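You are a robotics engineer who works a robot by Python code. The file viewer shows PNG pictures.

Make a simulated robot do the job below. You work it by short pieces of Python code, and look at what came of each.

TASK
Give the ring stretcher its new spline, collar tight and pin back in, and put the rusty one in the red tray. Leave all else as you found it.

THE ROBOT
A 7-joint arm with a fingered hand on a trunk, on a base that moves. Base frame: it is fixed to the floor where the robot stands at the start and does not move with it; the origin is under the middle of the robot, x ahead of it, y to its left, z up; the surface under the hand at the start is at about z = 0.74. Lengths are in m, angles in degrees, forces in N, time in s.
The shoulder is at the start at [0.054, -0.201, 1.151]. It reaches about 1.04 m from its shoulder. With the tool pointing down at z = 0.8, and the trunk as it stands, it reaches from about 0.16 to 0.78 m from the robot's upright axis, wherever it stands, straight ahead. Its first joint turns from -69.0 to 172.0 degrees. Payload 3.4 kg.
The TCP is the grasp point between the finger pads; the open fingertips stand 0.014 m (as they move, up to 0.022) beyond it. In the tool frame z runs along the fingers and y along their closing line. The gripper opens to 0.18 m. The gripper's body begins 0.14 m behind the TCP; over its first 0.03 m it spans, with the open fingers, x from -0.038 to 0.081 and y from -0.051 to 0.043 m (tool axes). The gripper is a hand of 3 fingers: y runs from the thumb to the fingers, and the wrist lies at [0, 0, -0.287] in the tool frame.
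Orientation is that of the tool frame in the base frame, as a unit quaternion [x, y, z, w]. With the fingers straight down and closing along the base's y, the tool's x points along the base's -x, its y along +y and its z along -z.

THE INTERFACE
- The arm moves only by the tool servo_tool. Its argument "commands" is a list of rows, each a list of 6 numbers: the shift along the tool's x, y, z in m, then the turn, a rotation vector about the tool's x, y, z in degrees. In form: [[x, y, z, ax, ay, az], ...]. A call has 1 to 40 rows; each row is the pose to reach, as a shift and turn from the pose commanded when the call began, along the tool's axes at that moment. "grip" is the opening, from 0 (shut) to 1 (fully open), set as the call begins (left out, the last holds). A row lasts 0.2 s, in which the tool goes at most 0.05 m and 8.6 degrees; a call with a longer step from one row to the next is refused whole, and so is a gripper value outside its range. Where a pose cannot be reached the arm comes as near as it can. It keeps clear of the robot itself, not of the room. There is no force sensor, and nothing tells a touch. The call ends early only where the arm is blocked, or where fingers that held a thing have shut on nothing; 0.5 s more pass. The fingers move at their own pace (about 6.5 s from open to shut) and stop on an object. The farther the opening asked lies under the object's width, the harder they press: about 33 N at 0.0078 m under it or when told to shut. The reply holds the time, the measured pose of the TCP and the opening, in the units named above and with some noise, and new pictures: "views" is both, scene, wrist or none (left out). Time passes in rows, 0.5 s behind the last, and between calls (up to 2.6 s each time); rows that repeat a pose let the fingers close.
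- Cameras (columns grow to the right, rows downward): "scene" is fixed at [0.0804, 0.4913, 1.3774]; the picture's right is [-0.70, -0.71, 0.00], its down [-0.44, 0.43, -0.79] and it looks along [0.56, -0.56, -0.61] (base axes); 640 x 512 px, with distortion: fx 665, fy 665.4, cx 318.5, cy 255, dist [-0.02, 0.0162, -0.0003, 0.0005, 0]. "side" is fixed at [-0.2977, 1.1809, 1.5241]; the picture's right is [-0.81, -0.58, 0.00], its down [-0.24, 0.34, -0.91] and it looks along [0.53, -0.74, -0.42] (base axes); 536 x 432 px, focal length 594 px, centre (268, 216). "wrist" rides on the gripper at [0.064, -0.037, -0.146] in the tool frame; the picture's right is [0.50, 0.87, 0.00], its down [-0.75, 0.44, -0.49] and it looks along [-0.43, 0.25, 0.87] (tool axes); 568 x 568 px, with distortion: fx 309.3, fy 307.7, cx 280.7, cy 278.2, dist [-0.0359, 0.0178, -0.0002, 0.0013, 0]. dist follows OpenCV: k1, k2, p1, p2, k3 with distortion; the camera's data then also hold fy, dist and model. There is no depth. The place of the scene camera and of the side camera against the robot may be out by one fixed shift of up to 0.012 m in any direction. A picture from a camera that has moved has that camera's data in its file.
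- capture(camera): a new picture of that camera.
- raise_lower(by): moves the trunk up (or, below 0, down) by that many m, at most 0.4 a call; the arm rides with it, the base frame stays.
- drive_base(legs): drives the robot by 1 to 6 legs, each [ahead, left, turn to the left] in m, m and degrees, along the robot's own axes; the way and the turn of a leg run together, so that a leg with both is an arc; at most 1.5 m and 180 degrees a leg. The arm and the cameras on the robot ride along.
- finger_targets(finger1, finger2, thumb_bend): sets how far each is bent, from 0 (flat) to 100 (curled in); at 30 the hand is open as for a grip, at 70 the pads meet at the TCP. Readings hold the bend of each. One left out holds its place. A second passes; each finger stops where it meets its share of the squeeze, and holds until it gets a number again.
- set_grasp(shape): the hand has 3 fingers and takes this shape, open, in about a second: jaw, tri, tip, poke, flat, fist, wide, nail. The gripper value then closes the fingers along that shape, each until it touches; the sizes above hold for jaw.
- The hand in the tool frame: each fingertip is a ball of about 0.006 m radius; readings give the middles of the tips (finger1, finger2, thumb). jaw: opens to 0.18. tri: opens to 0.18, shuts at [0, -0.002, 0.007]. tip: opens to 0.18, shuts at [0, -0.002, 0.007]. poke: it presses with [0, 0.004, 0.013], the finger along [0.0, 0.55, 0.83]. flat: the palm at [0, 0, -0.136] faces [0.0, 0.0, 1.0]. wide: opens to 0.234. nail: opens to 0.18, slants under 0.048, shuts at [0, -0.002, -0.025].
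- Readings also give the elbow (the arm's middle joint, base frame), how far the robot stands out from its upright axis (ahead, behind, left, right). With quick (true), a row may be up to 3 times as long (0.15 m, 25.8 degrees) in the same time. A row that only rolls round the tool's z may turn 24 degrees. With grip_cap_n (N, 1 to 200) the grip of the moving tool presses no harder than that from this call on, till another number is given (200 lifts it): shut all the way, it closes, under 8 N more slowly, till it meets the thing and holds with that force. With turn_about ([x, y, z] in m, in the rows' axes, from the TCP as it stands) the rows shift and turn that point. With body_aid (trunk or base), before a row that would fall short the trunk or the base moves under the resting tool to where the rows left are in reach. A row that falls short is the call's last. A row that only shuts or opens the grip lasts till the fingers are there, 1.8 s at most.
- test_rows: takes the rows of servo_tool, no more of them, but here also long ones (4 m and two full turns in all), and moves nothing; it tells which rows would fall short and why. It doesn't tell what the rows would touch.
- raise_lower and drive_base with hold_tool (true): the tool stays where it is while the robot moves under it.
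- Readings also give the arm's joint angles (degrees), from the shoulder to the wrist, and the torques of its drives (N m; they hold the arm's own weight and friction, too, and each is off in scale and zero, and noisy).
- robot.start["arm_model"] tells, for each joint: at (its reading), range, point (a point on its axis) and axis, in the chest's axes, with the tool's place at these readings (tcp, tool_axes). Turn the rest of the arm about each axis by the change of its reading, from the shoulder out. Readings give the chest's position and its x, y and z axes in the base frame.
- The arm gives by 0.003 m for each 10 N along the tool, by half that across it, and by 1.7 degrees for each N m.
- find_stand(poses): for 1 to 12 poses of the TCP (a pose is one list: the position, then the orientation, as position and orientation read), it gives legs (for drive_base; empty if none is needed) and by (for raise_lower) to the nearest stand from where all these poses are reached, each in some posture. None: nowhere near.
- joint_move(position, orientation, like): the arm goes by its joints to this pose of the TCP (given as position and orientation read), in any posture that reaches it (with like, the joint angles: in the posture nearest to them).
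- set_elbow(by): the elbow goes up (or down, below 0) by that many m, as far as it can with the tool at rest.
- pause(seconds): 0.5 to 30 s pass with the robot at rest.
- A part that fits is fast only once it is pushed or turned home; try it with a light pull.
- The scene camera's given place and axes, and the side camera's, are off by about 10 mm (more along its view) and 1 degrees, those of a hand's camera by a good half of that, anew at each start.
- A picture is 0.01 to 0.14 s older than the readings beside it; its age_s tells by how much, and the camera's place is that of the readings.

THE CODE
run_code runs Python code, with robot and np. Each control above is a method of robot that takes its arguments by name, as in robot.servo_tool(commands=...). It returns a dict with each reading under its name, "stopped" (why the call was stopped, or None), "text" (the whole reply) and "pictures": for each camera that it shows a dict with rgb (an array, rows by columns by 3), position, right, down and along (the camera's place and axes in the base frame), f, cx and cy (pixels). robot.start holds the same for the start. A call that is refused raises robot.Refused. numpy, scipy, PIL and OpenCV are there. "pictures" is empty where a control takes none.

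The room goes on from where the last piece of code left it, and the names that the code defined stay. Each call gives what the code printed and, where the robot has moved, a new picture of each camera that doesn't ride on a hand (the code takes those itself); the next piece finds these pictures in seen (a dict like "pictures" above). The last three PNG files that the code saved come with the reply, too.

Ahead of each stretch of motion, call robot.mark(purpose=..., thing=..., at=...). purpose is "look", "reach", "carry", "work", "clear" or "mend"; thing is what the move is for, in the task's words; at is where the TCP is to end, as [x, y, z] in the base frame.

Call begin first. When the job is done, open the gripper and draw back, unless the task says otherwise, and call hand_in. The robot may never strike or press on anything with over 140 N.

Request:
begin()

```text
The code runs in /workdir/runs/start0.
t: 0.0
position: [0.4693, -0.1345, 0.9239]
orientation: [0.0, 1.0, 0.001, 0.0]
grip_width: 0.1797
shape: jaw
bend: [30.0, 30.0, 30.0]
fingertips: [[0.0831, 0.0482, 0.0071], [-0.0829, 0.0486, 0.0076], [-0.0003, -0.0965, 0.0076]]
joint angles: [77.1, 40.9, -54.9, 110.3, -97.3, 115.4, 153.1]
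joint torques: [21.84, 3.0, 8.12, 0.47, 0.59, -0.13, 0.01]
elbow: [0.351, -0.4354, 1.0654]
trunk travel left (down, up): [-0.259, 0.284]
robot x, y, heading: [0.0001, 0.0002, 0.1]
stands out: [0.582, 0.255, 0.235, 0.521]
chest position: [0.0385, -0.004, 1.1523]
chest axes: [[0.9931, 0.0005, -0.1171], [0.0, 1.0, 0.004], [0.1171, -0.0039, 0.9931]]
at 0 s; pictures: scene, side
```

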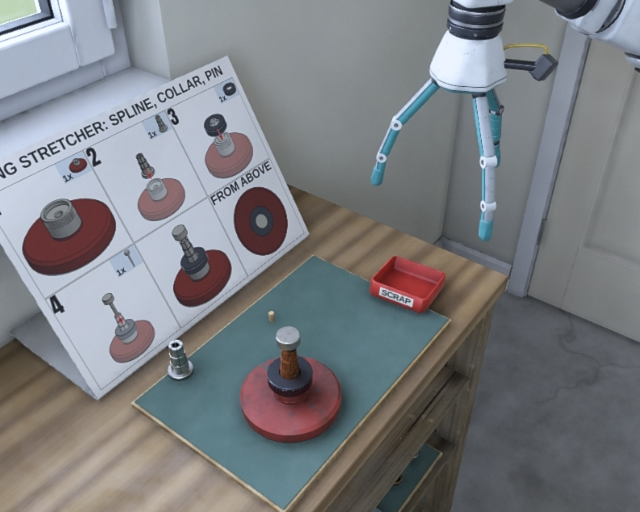

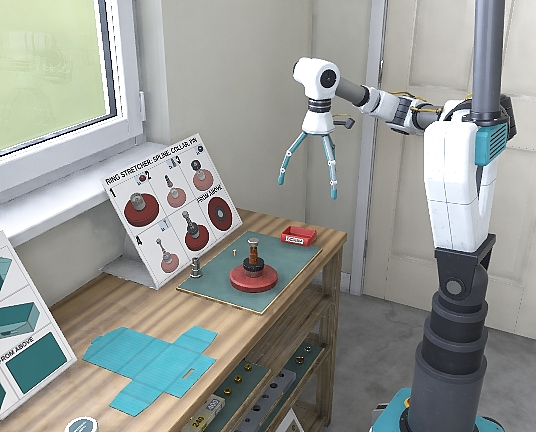

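```python
from PIL import Image
import cv2, json
print(robot.start.keys())
print(robot.start['arm_model'])
def save(name, rgb, box=None, s=1):
    im=Image.fromarray(np.asarray(rgb).astype(np.uint8))
    if box: im=im.crop(box)
    if s!=1: im=im.resize((int(im.width*s),int(im.height*s)),Image.LANCZOS)
    im.save(name)
sc=robot.capture(camera='scene')['pictures']['scene']
sd=robot.capture(camera='side')['pictures']['side']
wr=robot.capture(camera='wrist')['pictures']['wrist']
print({k:v for k,v in wr.items() if k!='rgb'})
save('a.png',sc['rgb'],(0,40,330,410),3.2)
save('b.png',sc['rgb'],(140,280,380,460),5)
save('c.png',wr['rgb'],None,2)
```

```text
dict_keys(['stopped', 'text', 't', 'position', 'orientation', 'grip_width', 'shape', 'bend', 'fingertips', 'joint angles', 'joint torques', 'elbow', 'trunk travel left (down, up)', 'robot x, y, heading', 'stands out', 'chest position', 'chest axes', 'pictures', 'arm_model'])
{'at': [77.06, 40.94, -54.87, 110.28, -97.25, 115.44, 153.13], 'range': [[-66.0, 170.0], [-23.0, 147.0], [-147.0, 147.0], [2.0, 144.0], [-164.0, 164.0], [-115.0, 115.0], [-172.0, 172.0]], 'point': [[0.0157, -0.1215, 0.0007], [0.0157, -0.1964, 0.001], [0.1007, -0.2722, -0.0179], [0.32, -0.429, -0.0479], [0.3897, -0.35, 0.0055], [0.4165, -0.1248, 0.1117], [0.4232, -0.1251, 0.0571]], 'axis': [[-0.0005, -1.0, 0.0039], [-0.2205, -0.0037, -0.9754], [0.7365, -0.6562, -0.164], [-0.1876, -0.4311, 0.8826], [0.3543, 0.8083, 0.4702], [-0.8851, 0.4521, -0.1103], [0.1203, -0.0067, -0.9927]], 'slides': [False, False, False, False, False, False, False], 'tcp': [0.4511, -0.1267, -0.1734], 'tool_axes': [[-0.9927, 0.0002, -0.1203], [0.001, 1.0, -0.0067], [0.1203, -0.0067, -0.9927]]}
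{'position': array([ 0.4059, -0.1701,  1.0691]), 'right': array([-0.4998,  0.8661,  0.0025]), 'down': array([0.7544, 0.434 , 0.4924]), 'along': array([ 0.4254,  0.248 , -0.8704]), 'f': 309.3, 'cx': 280.7, 'cy': 278.2, 'fy': 307.7, 'dist': array([-0.0359,  0.0178, -0.0002,  0.0013,  0.    ]), 'model': 'radial', 'age_s': 0.046}
at 0 s; pictures: a.png, b.png, c.png
```

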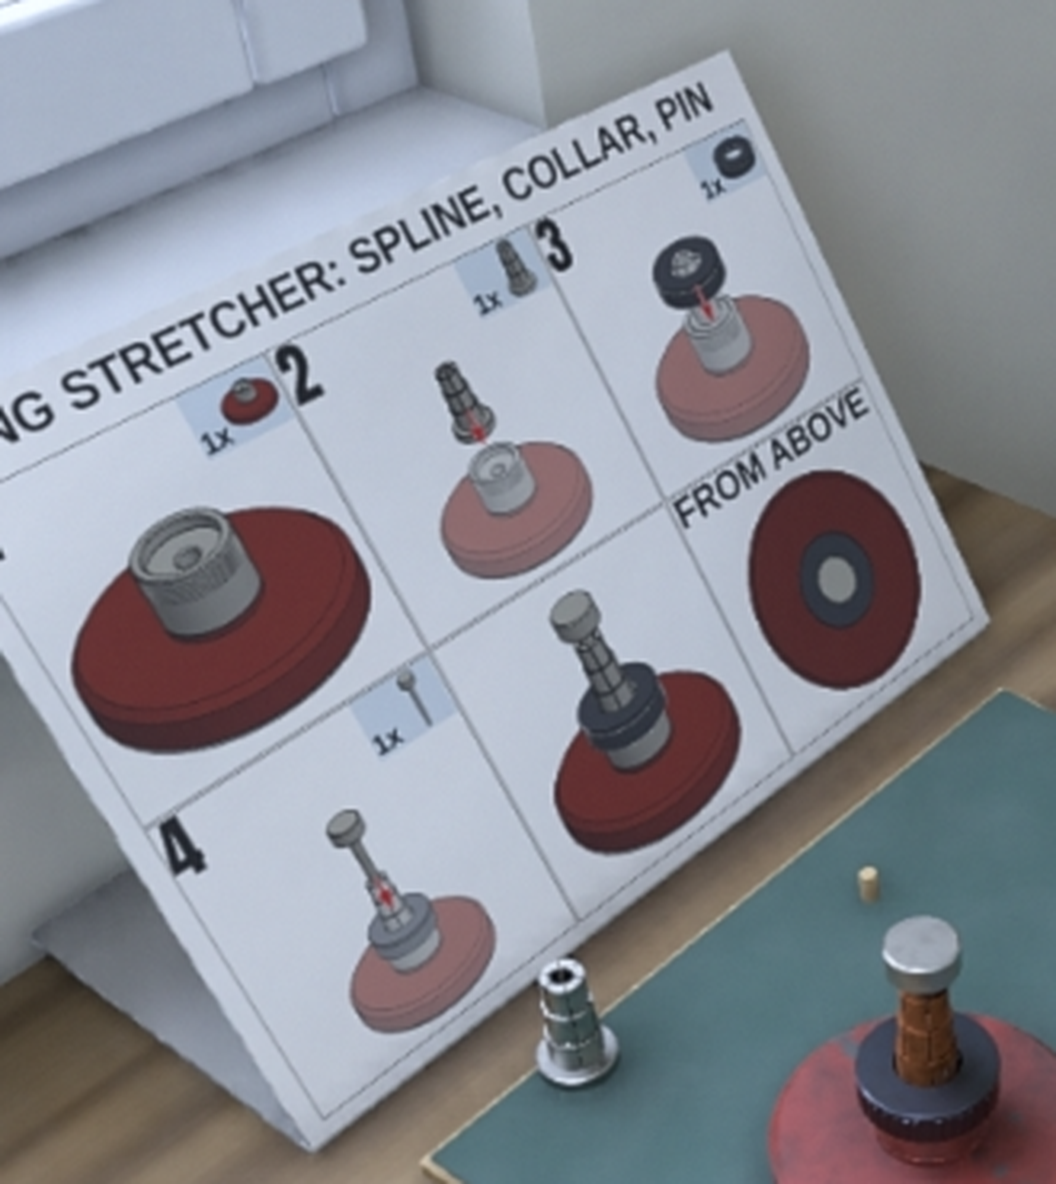

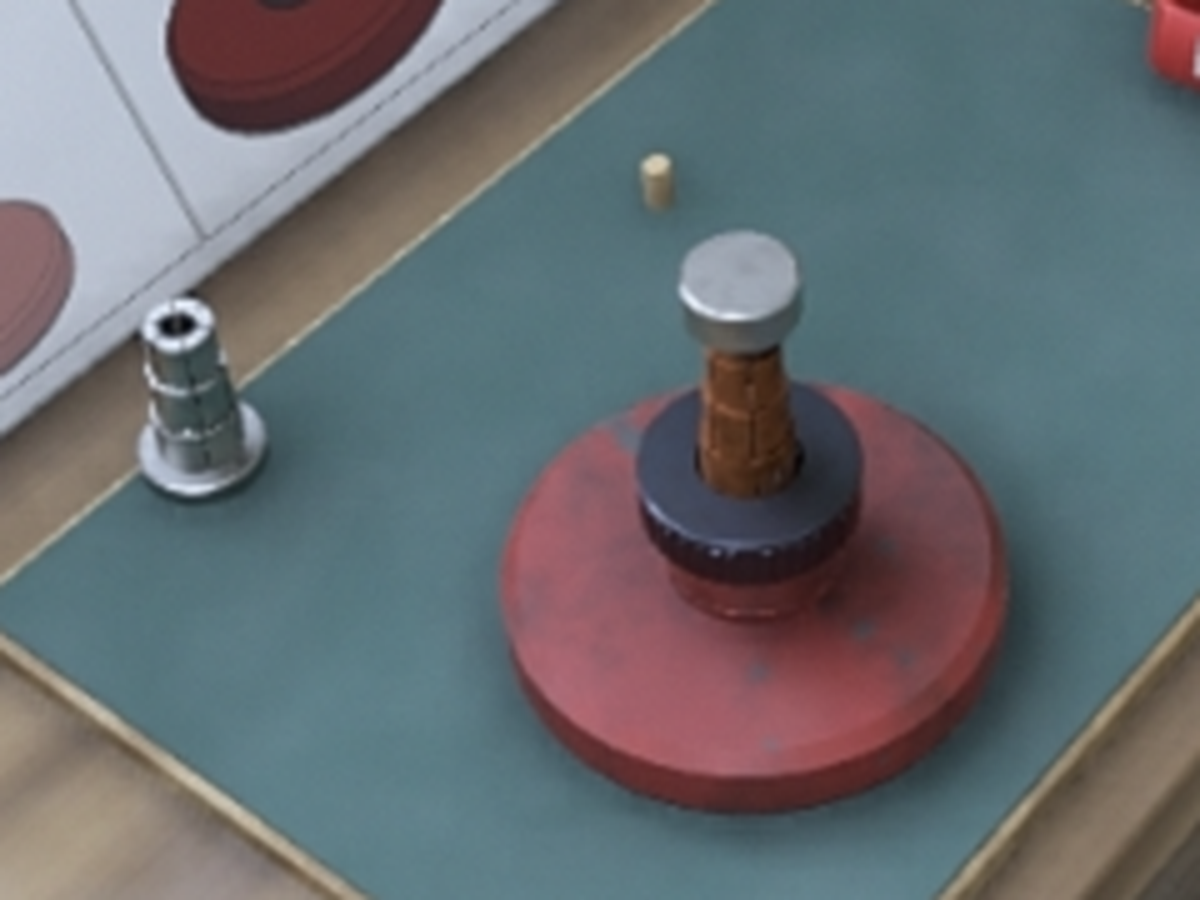

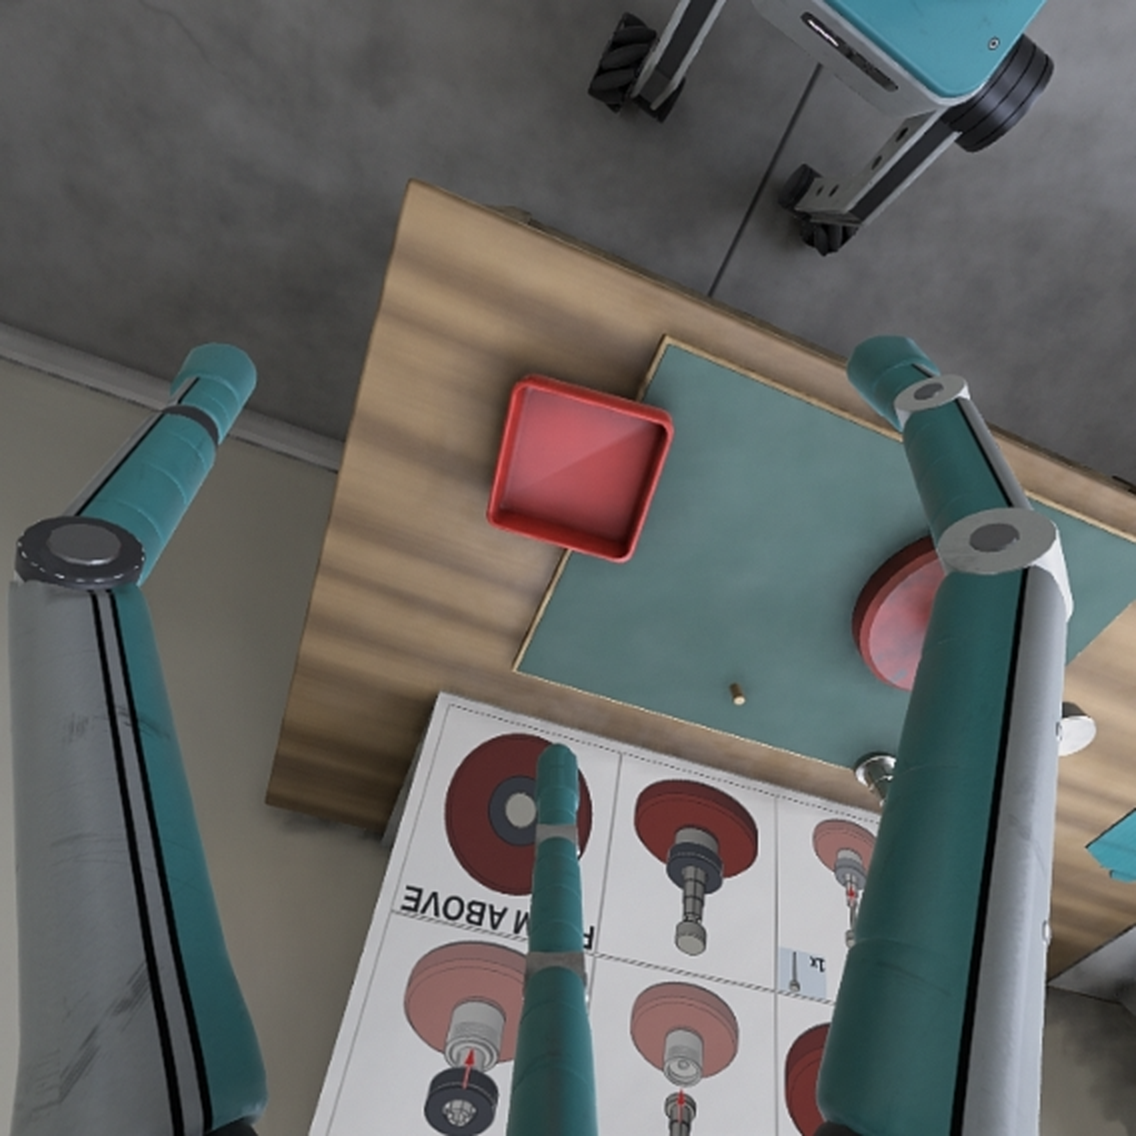

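```python
def avg(cam,n=8):
    ps=[robot.capture(camera=cam)['pictures'][cam] for _ in range(n)]
    p=dict(ps[-1]); p['rgb']=np.mean([q['rgb'].astype(float) for q in ps],0)
    for k in ['position','right','down','along']: p[k]=np.mean([np.array(q[k]) for q in ps],0)
    return p
sc=avg('scene'); sd=avg('side'); wr=avg('wrist')
sc0,sd0,wr0=sc,sd,wr
for p in (sc,sd): print({k:v for k,v in p.items() if k!='rgb'})
save('a.png',sd['rgb'],(170,205,350,325),6)
save('b.png',sc['rgb'],(230,300,350,450),8)
save('c.png',wr['rgb'],(150,330,450,568),4)
print(robot.capture(camera='scene')['t'])
```

```text
{'position': array([0.0804, 0.4913, 1.3774]), 'right': array([-0.7017, -0.7125,  0.    ]), 'down': array([-0.4354,  0.4288, -0.7916]), 'along': array([ 0.564 , -0.5554, -0.6111]), 'f': 665.0, 'cx': 318.5, 'cy': 255.0, 'fy': 665.4, 'dist': array([-0.02  ,  0.0162, -0.0003,  0.0005,  0.    ]), 'model': 'radial', 'age_s': 0.056}
{'position': array([-0.2977,  1.1809,  1.5241]), 'right': array([-0.8113, -0.5846,  0.    ]), 'down': array([-0.244 ,  0.3387, -0.9087]), 'along': array([ 0.5312, -0.7373, -0.4175]), 'f': 593.5, 'cx': 268.0, 'cy': 216.0, 'age_s': 0.101}
Traceback (most recent call last):
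  File "code2", line 13, in <module>
    print(robot.capture(camera='scene')['t'])
          ~~~~~~~~~~~~~~~~~~~~~~~~~~~~~^^^^^
KeyError: 't'
at 0 s; pictures: a.png, b.png, c.png
```

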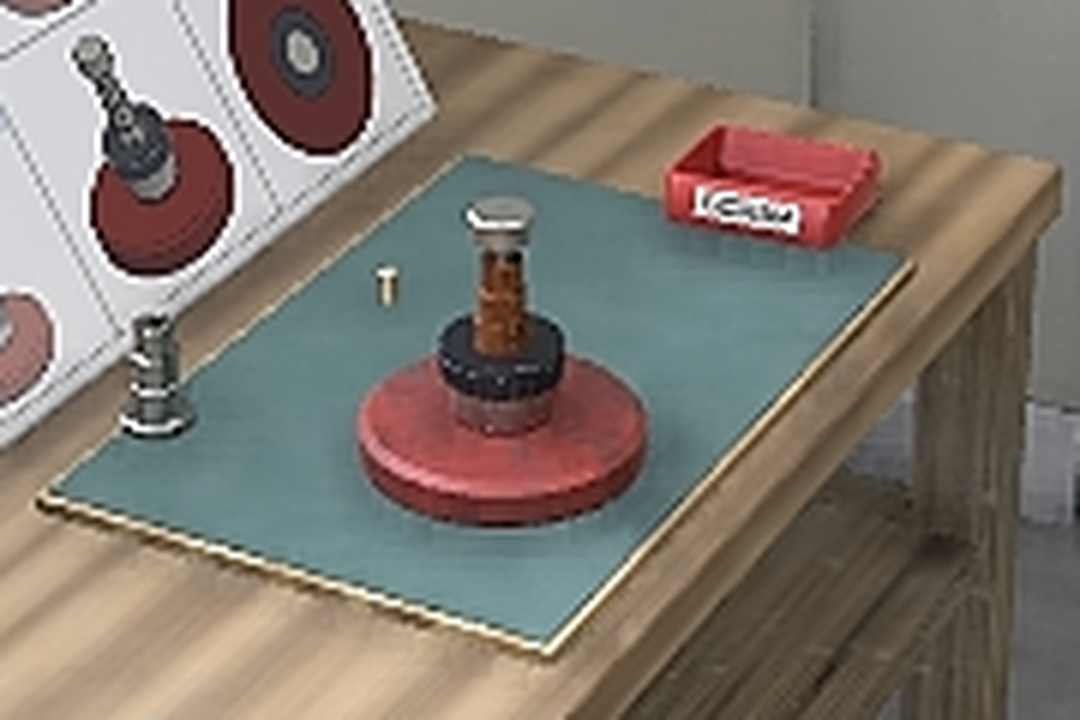

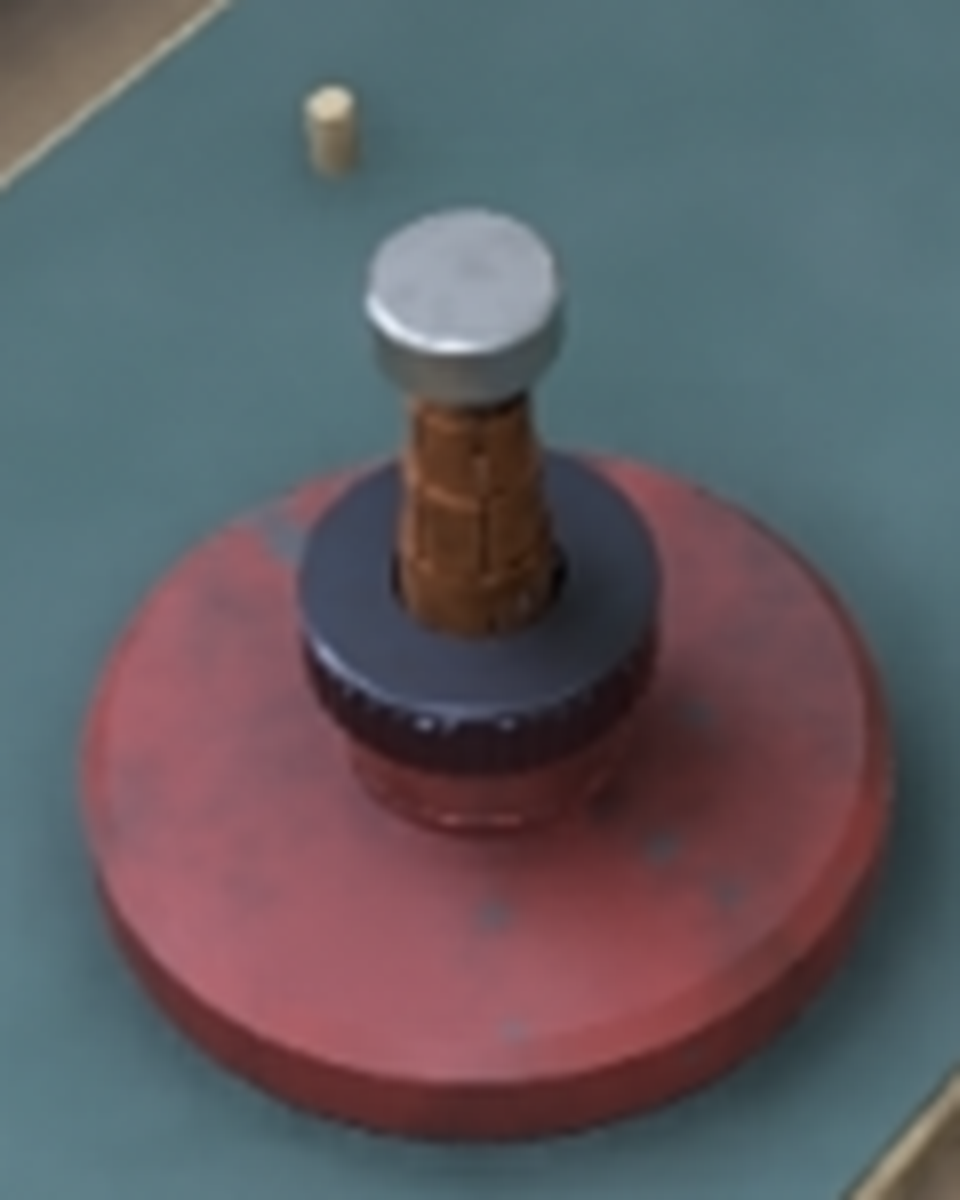

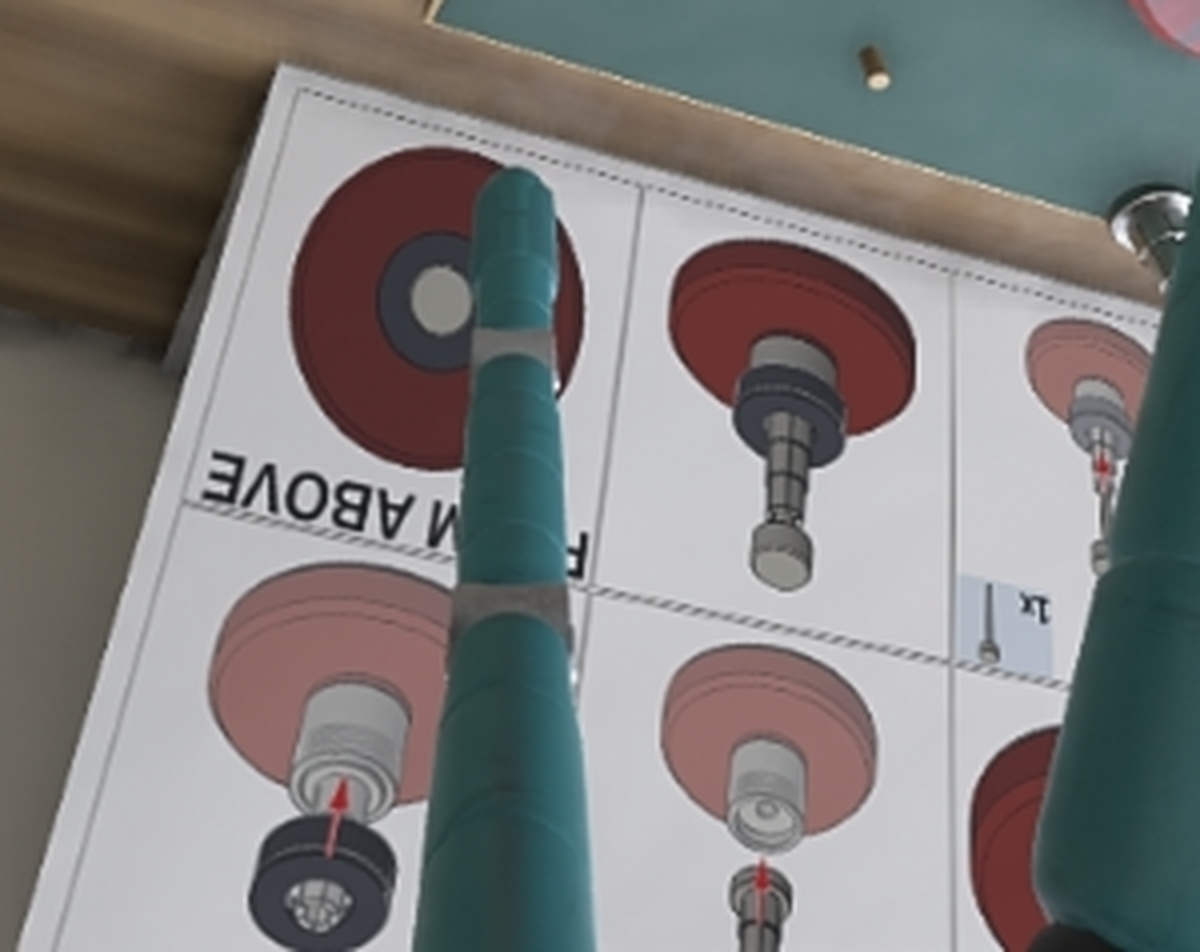

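```python
from scipy.spatial.transform import Rotation as Rot
from scipy.optimize import least_squares
from PIL import ImageDraw
def camR(p): 
    M=np.array([p['right'],p['down'],p['along']],float); u,s,v=np.linalg.svd(M); return u@v
def Kd(p):
    return np.array([[p['f'],0,p['cx']],[0,p.get('fy',p['f']),p['cy']],[0,0,1.]]), np.array(p.get('dist',np.zeros(5)),float)
def proj(p,X):
    X=np.atleast_2d(X).astype(float); c=(X-p['position'])@camR(p).T
    K,d=Kd(p); x=c[:,0]/c[:,2]; y=c[:,1]/c[:,2]; r2=x*x+y*y
    k=1+d[0]*r2+d[1]*r2**2+d[4]*r2**3
    xd=x*k+2*d[2]*x*y+d[3]*(r2+2*x*x); yd=y*k+d[2]*(r2+2*y*y)+2*d[3]*x*y
    return np.stack([K[0,0]*xd+K[0,2],K[1,1]*yd+K[1,2]],1)
def ray(p,uv):
    K,d=Kd(p); n=cv2.undistortPoints(np.array([[uv]],float),K,d)[0,0]
    v=np.array([n[0],n[1],1.])@camR(p); return v/np.linalg.norm(v)
def onz(p,uv,z):
    v=ray(p,uv); return p['position']+v*(z-p['position'][2])/v[2]
def tri(obs):
    A=np.zeros((3,3));b=np.zeros(3)
    for p,uv in obs:
        v=ray(p,uv);M=np.eye(3)-np.outer(v,v);A+=M;b+=M@p['position']
    X=np.linalg.solve(A,b); return X,[np.round(proj(p,X)[0]-uv,1) for p,uv in obs]
def tiles(name,items,h=12,s=12,cols=4):
    # items: (pic, (u,v), label); pixel centres at integer coordinates
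    W=(2*h+1)*s; rows=(len(items)+cols-1)//cols
    out=Image.new('RGB',(cols*(W+4),rows*(W+4)))
    for i,(p,uv,lab) in enumerate(items):
        M=np.array([[1/s,0,uv[0]-(W-1)/2/s],[0,1/s,uv[1]-(W-1)/2/s]])
        im=cv2.warpAffine(np.asarray(p['rgb']).astype(np.float32),M,(W,W),flags=cv2.INTER_CUBIC|cv2.WARP_INVERSE_MAP)
        im=Image.fromarray(np.clip(im,0,255).astype(np.uint8)); d=ImageDraw.Draw(im); c=(W-1)/2
        for a,b in (((c-18,c),(c-5,c)),((c+5,c),(c+18,c)),((c,c-18),(c,c-5)),((c,c+5),(c,c+18))): d.line([a,b],fill=(255,0,255))
        d.text((3,3),f'{lab} {uv[0]:.1f},{uv[1]:.1f}',fill=(255,255,0))
        out.paste(im,((i%cols)*(W+4),(i//cols)*(W+4)))
    out.save(name)
L={'matFR':dict(sc=(313,255),sd=(247.5,230),wr=(256.5,334.5)),
 'matNR':dict(sc=(450,319),sd=(322,248.5),wr=(332.5,167.5)),
 'matFL':dict(sc=(132,403),sd=(176,288)),
 'matNL':dict(sc=(283,511),sd=(261,313.5)),
 'peg':dict(sc=(270.8,312.6),sd=(234,250),wr=(369.2,349.5)),
 'cardR':dict(sc=(309,234),sd=(242.5,222.5),wr=(219.5,345.5)),
 'cardL':dict(sc=(98,399),sd=(157,290)),
 'cardT':dict(sc=(227,55),sd=(198,133)),
 'tab':dict(sc=(507,278),sd=(346,232),wr=(205,89.5)),
 'pin':dict(sc=(287.3,334.7),sd=(252.8,240)),
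 'new':dict(sc=(175.2,344.4),sd=(195,258.3))}
P={'sc':sc,'sd':sd,'wr':wr}
for c,n in zip(P,'abc'):
    tiles(n+'.png',[(P[c],o[c],k) for k,o in L.items() if c in o])
for k,o in L.items():
    X,e=tri([(P[c],np.array(uv,float)) for c,uv in o.items()]); print(k,X.round(4),e)
```

```text
matFR [ 0.6609 -0.0629  0.7539] [array([-2.6,  2. ]), array([3.3, 1.2]), array([-2.5,  6.5])]
matNR [ 0.4298 -0.098   0.7539] [array([-3.2,  1.2]), array([ 2.6, -0.4]), array([-1.1,  3.4])]
matFL [0.6264 0.2821 0.7392] [array([-4.1, -3.2]), array([2.1, 1.4])]
matNL [0.3863 0.2498 0.7427] [array([-5.1, -2.3]), array([2.4, 0.7])]
peg [0.6003 0.0753 0.7651] [array([-2.9,  1.5]), array([3.7, 1.4]), array([-2. ,  6.4])]
cardR [ 0.7061 -0.0974  0.7521] [array([-2.8,  2.3]), array([3.3, 1.3]), array([-2.9,  6.8])]
cardL [0.6706 0.3056 0.729 ] [array([-3.9, -3.2]), array([2. , 1.5])]
cardT [ 0.8908 -0.1075  0.999 ] [array([-0.8, -1.7]), array([0.4, 0.8])]
tab [ 0.4287 -0.2338  0.7504] [array([-4.4, -0.2]), array([ 2.5, -0.2]), array([0.1, 1.3])]
pin [0.4855 0.1481 0.8613] [array([-4.8, -2.7]), array([2.3, 1. ])]
new [0.623  0.2118 0.7933] [array([-4. , -3.2]), array([2. , 1.4])]
at 0 s; pictures: a.png, b.png, c.png
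```

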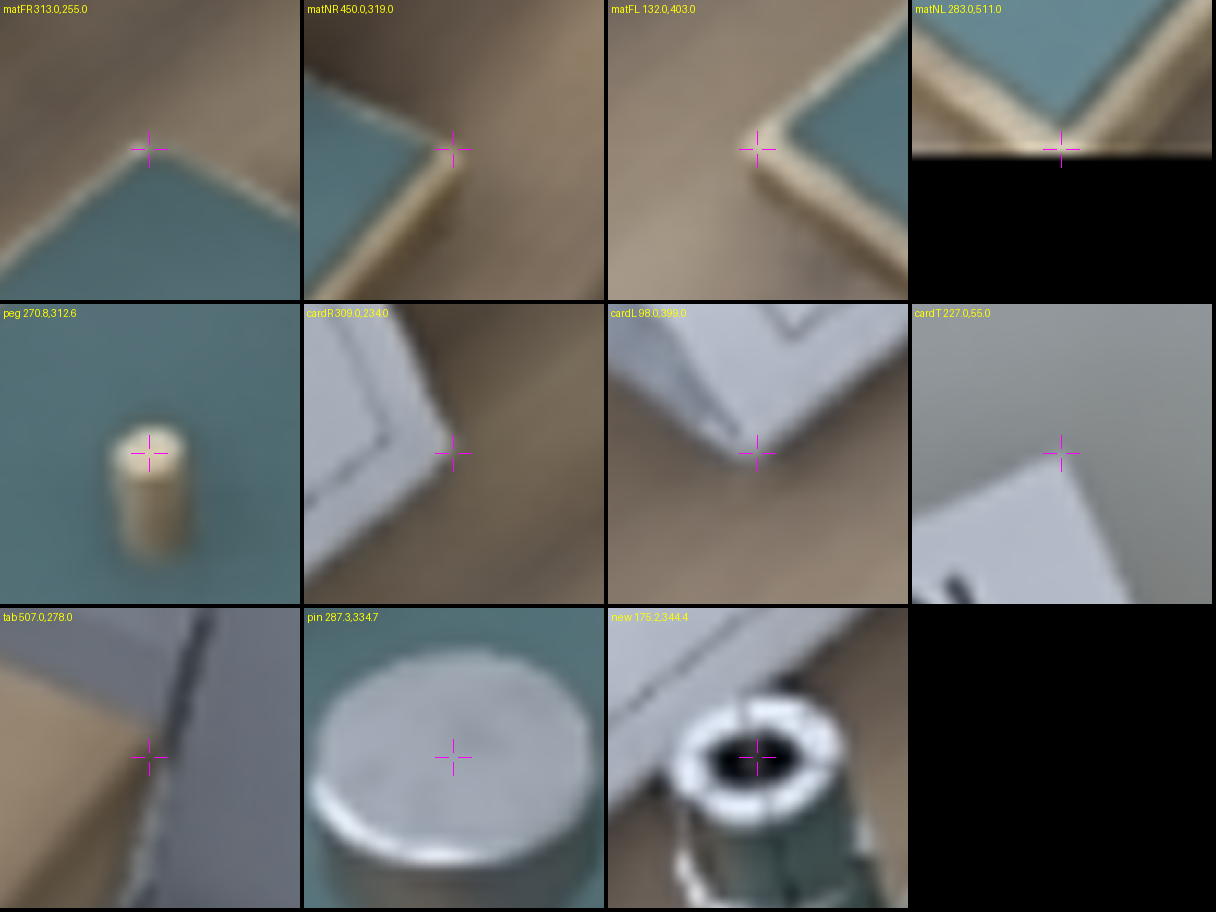

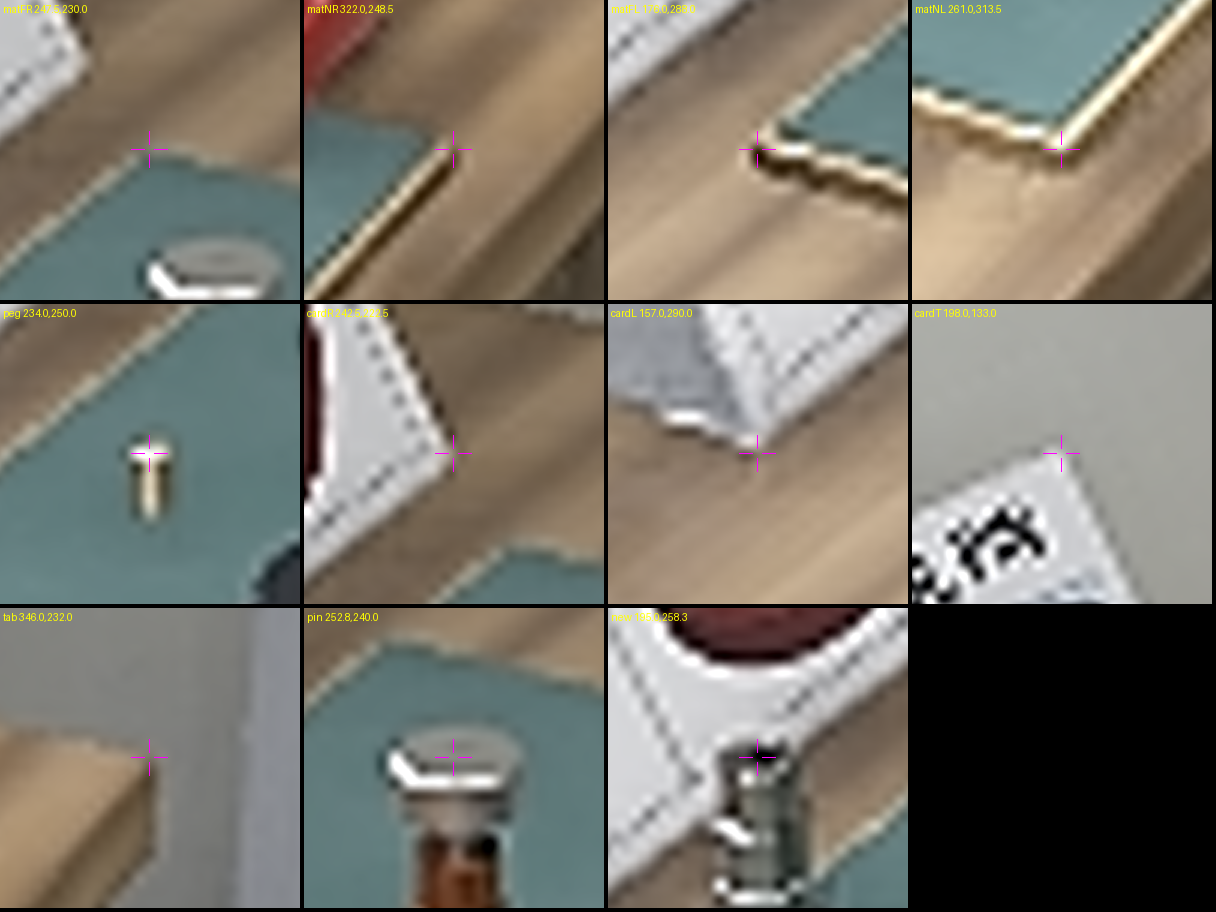

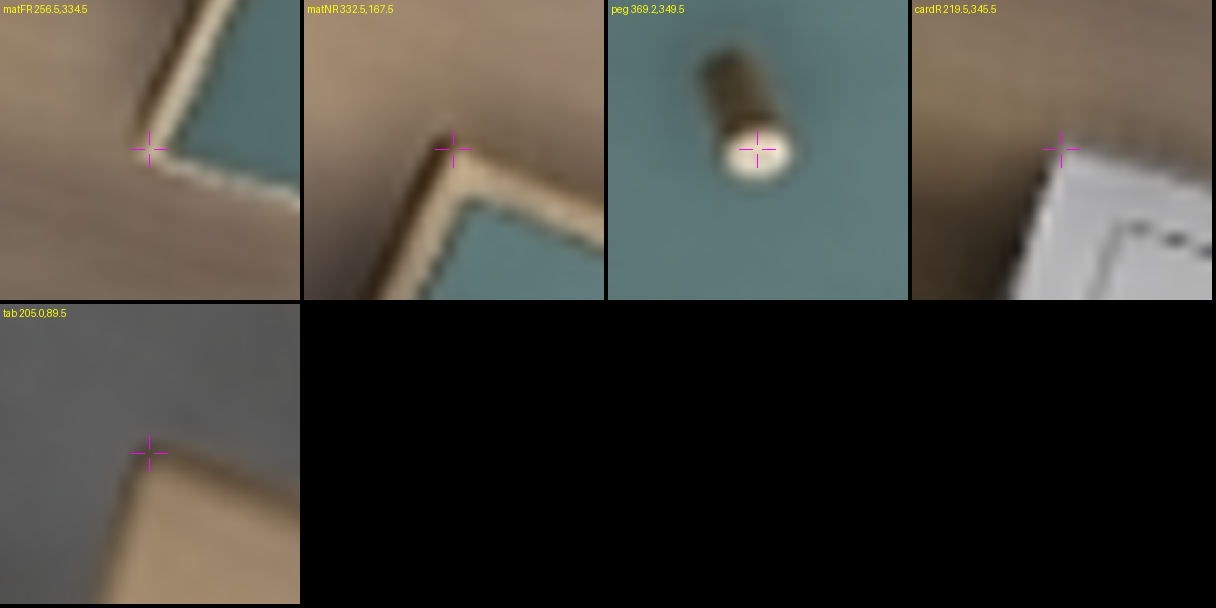

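```python
st=robot.start
def pose(r): return np.array(r['position'],float), Rot.from_quat(r['orientation'])
def tipsW(r):
    p,R=pose(r); return p+R.apply(np.array(r['fingertips']))
T=tipsW(st); print(T)
it=[]
for c in ('sc','sd'):
    for i,uv in enumerate(proj(P[c],T)): it.append((P[c],uv,f'{c}{i}'))
tiles('a.png',it,h=20,s=9,cols=3)
tiles('b.png',[(wr,uv,f'{i}') for i,uv in enumerate(proj(wr,T))],h=45,s=4,cols=3)
print([309.3*0.006/np.linalg.norm(t-wr['position']) for t in T],[665*0.006/np.linalg.norm(t-sc['position']) for t in T])
save('c.png',sc['rgb'],(350,0,580,260),4)
p,R=pose(st); print(R.inv().apply(wr['position']-p), R.inv().apply(camR(wr)))
```

```text
[[ 0.3862     -0.0862859   0.91689641]
 [ 0.5522     -0.0858849   0.91639722]
 [ 0.4696     -0.23098461  0.91610702]]
[np.float64(10.61257493847808), np.float64(8.152814314547326), np.float64(10.51120407483573)] [np.float64(4.990687804804572), np.float64(4.552169679851845), np.float64(4.23901667474875)]
[ 0.0634     -0.03530953 -0.14527091] [[ 4.99842655e-01  8.66115902e-01 -7.51612519e-04]
 [-7.54449181e-01  4.34972315e-01 -4.91533842e-01]
 [-4.25398346e-01  2.46256634e-01  8.70858150e-01]]
at 0 s; pictures: a.png, b.png, c.png
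```

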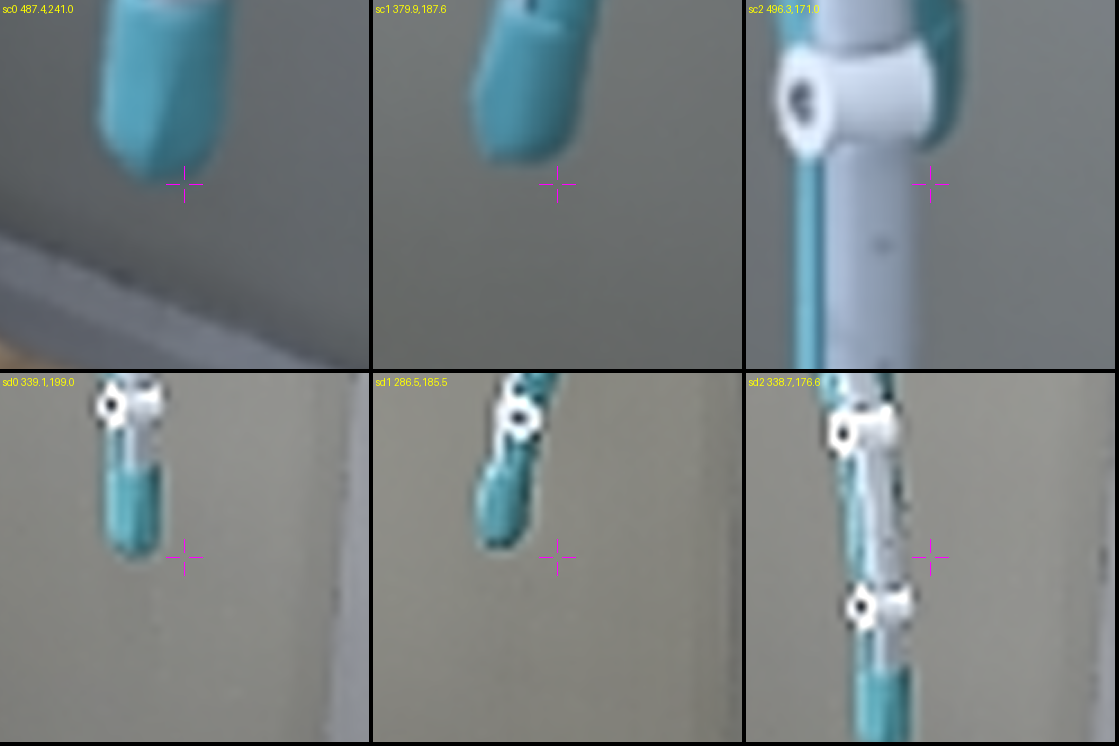

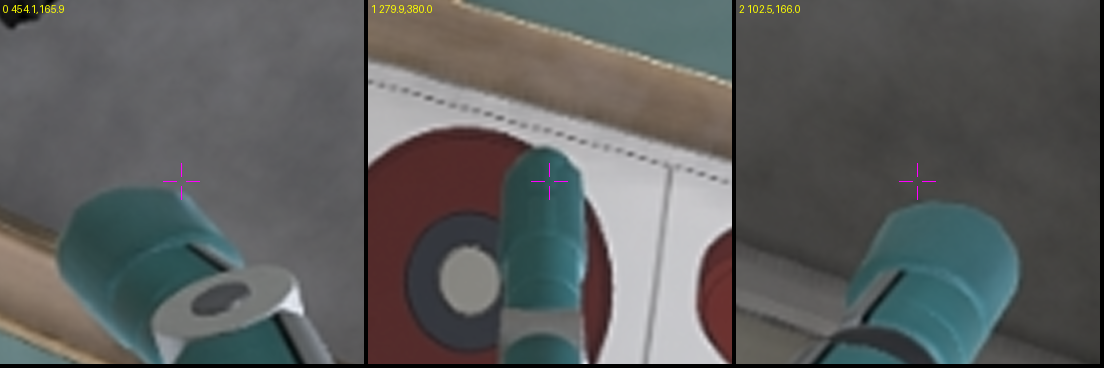

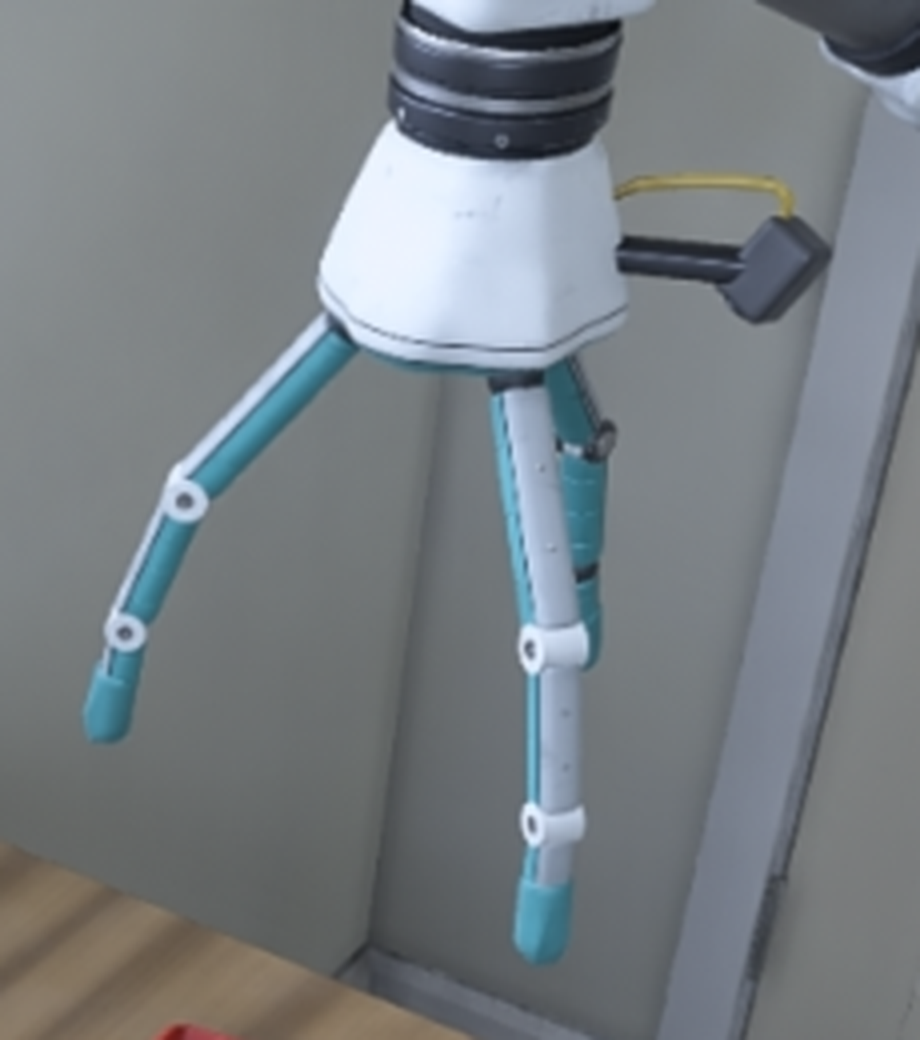

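```python
def corr(p,x):
    # x: shift (camera axes) and rotation vector (camera axes)
    q=dict(p); R=camR(p); q['position']=np.array(p['position'])+x[:3]@R
    R2=Rot.from_rotvec(x[3:6]).as_matrix().T@R
    q['right'],q['down'],q['along']=R2; return q
V={'sc':('sc',sc0),'sd':('sd',sd0),'w0':('wr',wr0)}
OB={'matFR':dict(sc=(313,254.3),sd=(247.5,229.6),w0=(255.9,335.3)),
 'matNR':dict(sc=(450.8,319.3),sd=(322.3,248.3),w0=(332.3,167.2)),
 'matFL':dict(sc=(130.3,403.2),sd=(175.8,287.5)),
 'matNL':dict(sc=(283,512.3),sd=(261,313.5)),
 'peg':dict(sc=(270.8,312.5),sd=(234.1,250),w0=(369.2,349.8)),
 'cardR':dict(sc=(309.3,234),sd=(242.5,222.8),w0=(219.5,345.2)),
 'cardL':dict(sc=(97.5,400),sd=(157,289.8)),
 'cardT':dict(sc=(227,54.7),sd=(198,132.6)),
 'pin':dict(sc=(287.3,334.7),sd=(252.9,240)),
 'new':dict(sc=(175.2,344.6),sd=(195,258.2))}
KN=[('sc',T[0],(484.5,235.5),1.),('sc',T[1],(375.8,180.3),1.),('sd',T[0],(333.5,196.3),.7),('sd',T[1],(280,182),.7),
    ('w0',T[0],(444,181),3),('w0',T[1],(278.7,379.7),2),('w0',T[2],(109,185),3)]
cams=['sc','sd','wr']
def BA(verbose=True,zmat=(0.745,0.006)):
    names=list(OB); X0=[tri([(V[v][1],np.array(uv,float)) for v,uv in OB[n].items()])[0] for n in names]
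    def unpack(x): return {c:x[6*i:6*i+6] for i,c in enumerate(cams)},{n:x[18+3*i:21+3*i] for i,n in enumerate(names)}
    def f(x):
        C,X=unpack(x); r=[]; Q={v:corr(p,C[c]) for v,(c,p) in V.items()}
        for c in cams:
            k=0.6 if c=='wr' else 1
            r+=list(C[c]/(k*np.array([.01,.01,.015,.015,.015,.015])))
        for n in names:
            for v,uv in OB[n].items(): r+=list((proj(Q[v],X[n])[0]-uv)/0.5)
        for v,Xk,uv,s in KN: r+=list((proj(Q[v],Xk)[0]-uv)/s)
        zs=np.array([X[n][2] for n in names if n.startswith('mat')]); r+=list((zs-zs.mean())/0.0003); r.append((zs.mean()-zmat[0])/zmat[1])
        r.append((X['cardR'][2]-X['cardL'][2])/0.001)
        r+=list((X['matFR']+X['matNL']-X['matFL']-X['matNR'])[:2]/0.001)
        r.append(np.dot(X['matFR']-X['matNR'],X['matNL']-X['matNR'])/0.35/0.001)
        return np.array(r)
    s=least_squares(f,np.concatenate([np.zeros(18)]+X0),loss='soft_l1',f_scale=2,x_scale=0.01); C,X=unpack(s.x)
    sd_=np.sqrt(np.diag(np.linalg.inv(s.jac.T@s.jac))); SC,SX=unpack(sd_)
    if verbose:
        print('cost',s.cost)
        for c in cams: print(c,(C[c][:3]*1000).round(1),np.degrees(C[c][3:]).round(2),'+-',(SC[c][:3]*1000).round(1))
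        Q={v:corr(p,C[c]) for v,(c,p) in V.items()}
        for n in names: print(n,X[n].round(4),(SX[n]*1000).round(1),{v:tuple(map(float,(proj(Q[v],X[n])[0]-uv).round(1))) for v,uv in OB[n].items()})
        print([(v,*map(float,(proj(Q[v],Xk)[0]-uv).round(1))) for v,Xk,uv,s_ in KN])
    return C,X
C,X=BA()
def Rdown(yaw): return Rot.from_euler('z',yaw,degrees=True)*Rot.from_quat([0,1,0,0])
def rowfor(p0,R0,p,R): return list(map(float,np.r_[R0.inv().apply(np.array(p)-p0),np.degrees((R0.inv()*R).as_rotvec())]))
p0,R0=pose(st)
for tgt in ([0.48,0.15,0.92],[0.48,0.15,0.98],[0.62,0.21,0.92],[0.62,0.21,0.79],[0.48,-0.1,0.92]):
    print(tgt,robot.test_rows(commands=[rowfor(p0,R0,tgt,Rdown(30))])['text'])
```

```text
cost 10.65064891836132
sc [ 4.2 -5.5  3.8] [-0.91  0.02  0.15] +- [4.8 4.  5.3]
sd [ 8.  -3.8 20.3] [-0.43  0.35 -0.27] +- [ 7.6  6.3 10.6]
wr [ 1.3 -4.8 -9.7] [-0.06 -0.14  0.4 ] +- [1.8 1.6 1.5]
matFR [ 0.6518 -0.0663  0.7493] [2.1 1.5 1.8] {'sc': (0.1, -0.1), 'sd': (-0.1, 0.4), 'w0': (0.1, -0.1)}
matNR [ 0.4192 -0.0998  0.7492] [1.1 1.3 1.8] {'sc': (-0.2, -0.1), 'sd': (-0.2, -0.3), 'w0': (0.0, -0.1)}
matFL [0.6015 0.2869 0.7493] [3.  2.8 1.8] {'sc': (0.2, -0.2), 'sd': (-0.4, 0.2)}
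matNL [0.3692 0.2527 0.7493] [2.2 2.6 1.8] {'sc': (0.0, 0.3), 'sd': (0.0, -0.0)}
peg [0.5894 0.0736 0.763 ] [1.9 1.8 2. ] {'sc': (0.1, -0.0), 'sd': (0.0, 0.3), 'w0': (-0.0, 0.2)}
cardR [ 0.6968 -0.1014  0.7449] [2.5 1.8 2.2] {'sc': (-0.1, 0.2), 'sd': (0.1, 0.3), 'w0': (-0.2, -0.0)}
cardL [0.6378 0.3117 0.7442] [3.6 3.  2.4] {'sc': (-0.3, 0.1), 'sd': (0.5, -0.6)}
cardT [ 0.8376 -0.0762  1.0071] [8.8 7.3 4.4] {'sc': (0.1, 0.2), 'sd': (-0.2, -0.3)}
pin [0.4679 0.1511 0.8638] [3.  3.2 3.3] {'sc': (-0.0, -0.0), 'sd': (0.0, 0.0)}
new [0.5975 0.2169 0.8005] [3.6 3.  3.2] {'sc': (-0.0, -0.0), 'sd': (0.1, 0.1)}
[('sc', -0.1, -0.8), ('sc', 0.8, 0.4), ('sd', -0.1, -0.1), ('sd', 0.3, 0.2), ('w0', -2.8, -0.3), ('w0', 1.0, 2.1), ('w0', 2.1, -1.7)]
[0.48, 0.15, 0.92] every row is in reach
fingertips at the last pose, as now bent (base frame): [[0.383, 0.151, 0.914], [0.527, 0.234, 0.914], [0.527, 0.068, 0.914]]
[0.48, 0.15, 0.98] every row is in reach
fingertips at the last pose, as now bent (base frame): [[0.383, 0.152, 0.974], [0.527, 0.235, 0.974], [0.527, 0.068, 0.974]]
[0.62, 0.21, 0.92] every row is in reach
fingertips at the last pose, as now bent (base frame): [[0.523, 0.211, 0.914], [0.667, 0.294, 0.914], [0.667, 0.128, 0.914]]
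[0.62, 0.21, 0.79] every row is in reach
fingertips at the last pose, as now bent (base frame): [[0.523, 0.211, 0.784], [0.667, 0.294, 0.784], [0.667, 0.128, 0.784]]
[0.48, -0.1, 0.92] every row is in reach
fingertips at the last pose, as now bent (base frame): [[0.383, -0.099, 0.914], [0.527, -0.016, 0.914], [0.527, -0.182, 0.914]]
at 0 s; pictures: scene, side
```

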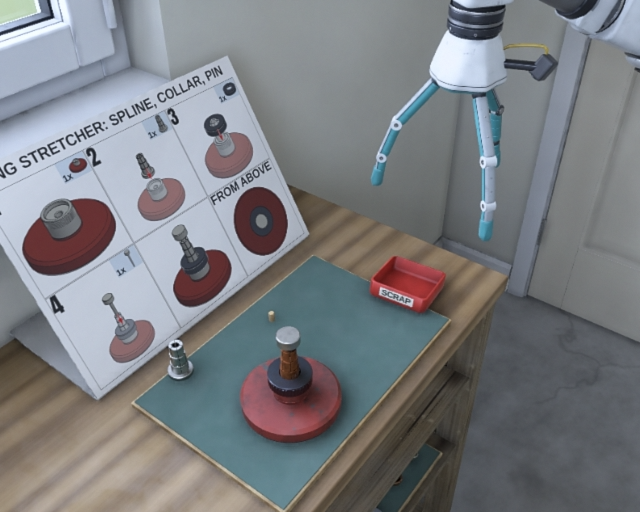

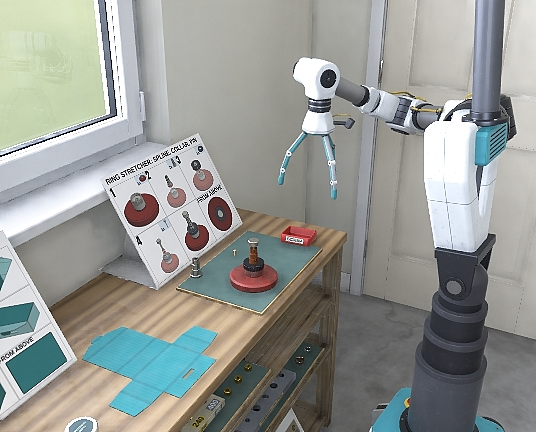

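```python
def circ(c,r,z,n=72):
    a=np.linspace(0,2*np.pi,n+1); return np.stack([c[0]+r*np.cos(a),c[1]+r*np.sin(a),np.full(n+1,z)],1)
def over(name,p,curves,box,s,gam=1.0,dots=True):
    rgb=255*(np.clip(np.asarray(p['rgb'],float),0,255)/255)**gam
    im=Image.fromarray(rgb.astype(np.uint8)).crop(box); im=im.resize((int(im.width*s),int(im.height*s)),Image.BICUBIC); d=ImageDraw.Draw(im)
    for cv in curves:
        uv=(proj(p,cv)-box[:2]+0.5)*s-0.5
        for u,v in uv: d.ellipse([u-1,v-1,u+1,v+1],fill=(255,255,0))
    if name: im.save(name)
    return im
SC=corr(sc0,C['sc']); SD=corr(sd0,C['sd']); W0=corr(wr0,C['wr'])
def zr(p,c,uvnear,uvl,uvr):
    # radius from left/right extremes, height from a near-rim point
    def g(x):
        uv=proj(p,circ(c,x[0],x[1],720)); return [uv[:,0].max()-uv[:,0].min()-(uvr-uvl),uv[:,1].max()-uvnear]
    s=least_squares(g,[0.02,0.8],x_scale=.01).x; uv=proj(p,circ(c,s[0],s[1],720)); return s.round(4),round((uv[:,0].max()+uv[:,0].min()-uvl-uvr)/2,2),round(uv[:,1].min(),1)
U=lambda x:230+x/8-.5; Vv=lambda y:300+y/8-.5
c=X['pin']
print('head top',zr(SC,c,Vv(354),U(366),U(561)),Vv(208))
print('head bot',zr(SC,c,Vv(406),U(371),U(564)))
print('collar top',zr(SC,c,Vv(712),U(298),U(661)))
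print('collar bot',zr(SC,c,Vv(777),U(303),U(660)))
print('boss bot',zr(SC,c,Vv(835),U(347),U(630)))
print('base top',zr(SC,c,Vv(1083),U(82),U(893)))
print('base bot',zr(SC,c,Vv(1140),U(92),U(891)))
U=lambda x:140+x/5-.5; Vv=lambda y:280+y/5-.5
c=X['new']
print('new top',zr(SC,c,Vv(353),U(142),U(216)),Vv(297))
print('new flange top',zr(SC,c,Vv(497),U(137),U(267)))
print('new flange bot',zr(SC,c,Vv(507),U(140),U(268)))
for uv in [(262,186),(338.5,206),(315,282.5),(242,263)]: print('tray rim',onz(W0,uv,0.772).round(4))
for uv in [(446,271),(424,298),(370,279),(393,255)]: print('tray rim',onz(SC,uv,0.772).round(4))
# flatten the card
A,B,Cc=X['cardL'],X['cardR'],X['cardT']
print(np.linalg.norm(B-A),np.linalg.norm(Cc-B))
gu,gv=np.meshgrid(np.linspace(0,1,1260),np.linspace(1,0,891))
G=A+gu.reshape(-1,1)*(B-A)+gv.reshape(-1,1)*(Cc-B)
for n,p in (('a',SC),('b',W0)):
    uv=proj(p,G).astype(np.float32).reshape(891,1260,2)
    save(n+'.png',np.clip(cv2.remap(p['rgb'].astype(np.float32),uv[...,0],uv[...,1],cv2.INTER_CUBIC),0,255))
over('c.png',SC,[],(155,330,205,390),16)
```

```text
head top (array([0.0132, 0.8635]), np.float64(-0.14), np.float64(326.3)) 325.5
head bot (array([0.0132, 0.8534]), np.float64(-0.35), np.float64(332.8))
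collar top (array([0.0258, 0.8057]), np.float64(-0.56), np.float64(354.1))
collar bot (array([0.0256, 0.7916]), np.float64(-0.44), np.float64(362.3))
boss bot (array([0.0206, 0.7728]), np.float64(-0.83), np.float64(376.2))
base top (array([0.0593, 0.7675]), np.float64(-0.65), np.float64(355.2))
base bot (array([0.0591, 0.7542]), np.float64(-0.82), np.float64(362.7))
new top (array([0.0088, 0.8003]), np.float64(-0.13), np.float64(339.4)) 338.9
new flange top (array([0.0159, 0.7571]), np.float64(0.03), np.float64(359.4))
new flange bot (array([0.0157, 0.7532]), np.float64(0.05), np.float64(361.7))
tray rim [ 0.4659 -0.1542  0.772 ]
tray rim [ 0.4458 -0.0785  0.772 ]
tray rim [ 0.5322 -0.0509  0.772 ]
tray rim [ 0.5506 -0.1341  0.772 ]
tray rim [ 0.4706 -0.1537  0.772 ]
tray rim [ 0.4571 -0.0865  0.772 ]
tray rim [ 0.5351 -0.0641  0.772 ]
tray rim [ 0.5474 -0.1282  0.772 ]
0.41729873419464664 0.29872467666269703
at 0 s; pictures: a.png, b.png, c.png
```

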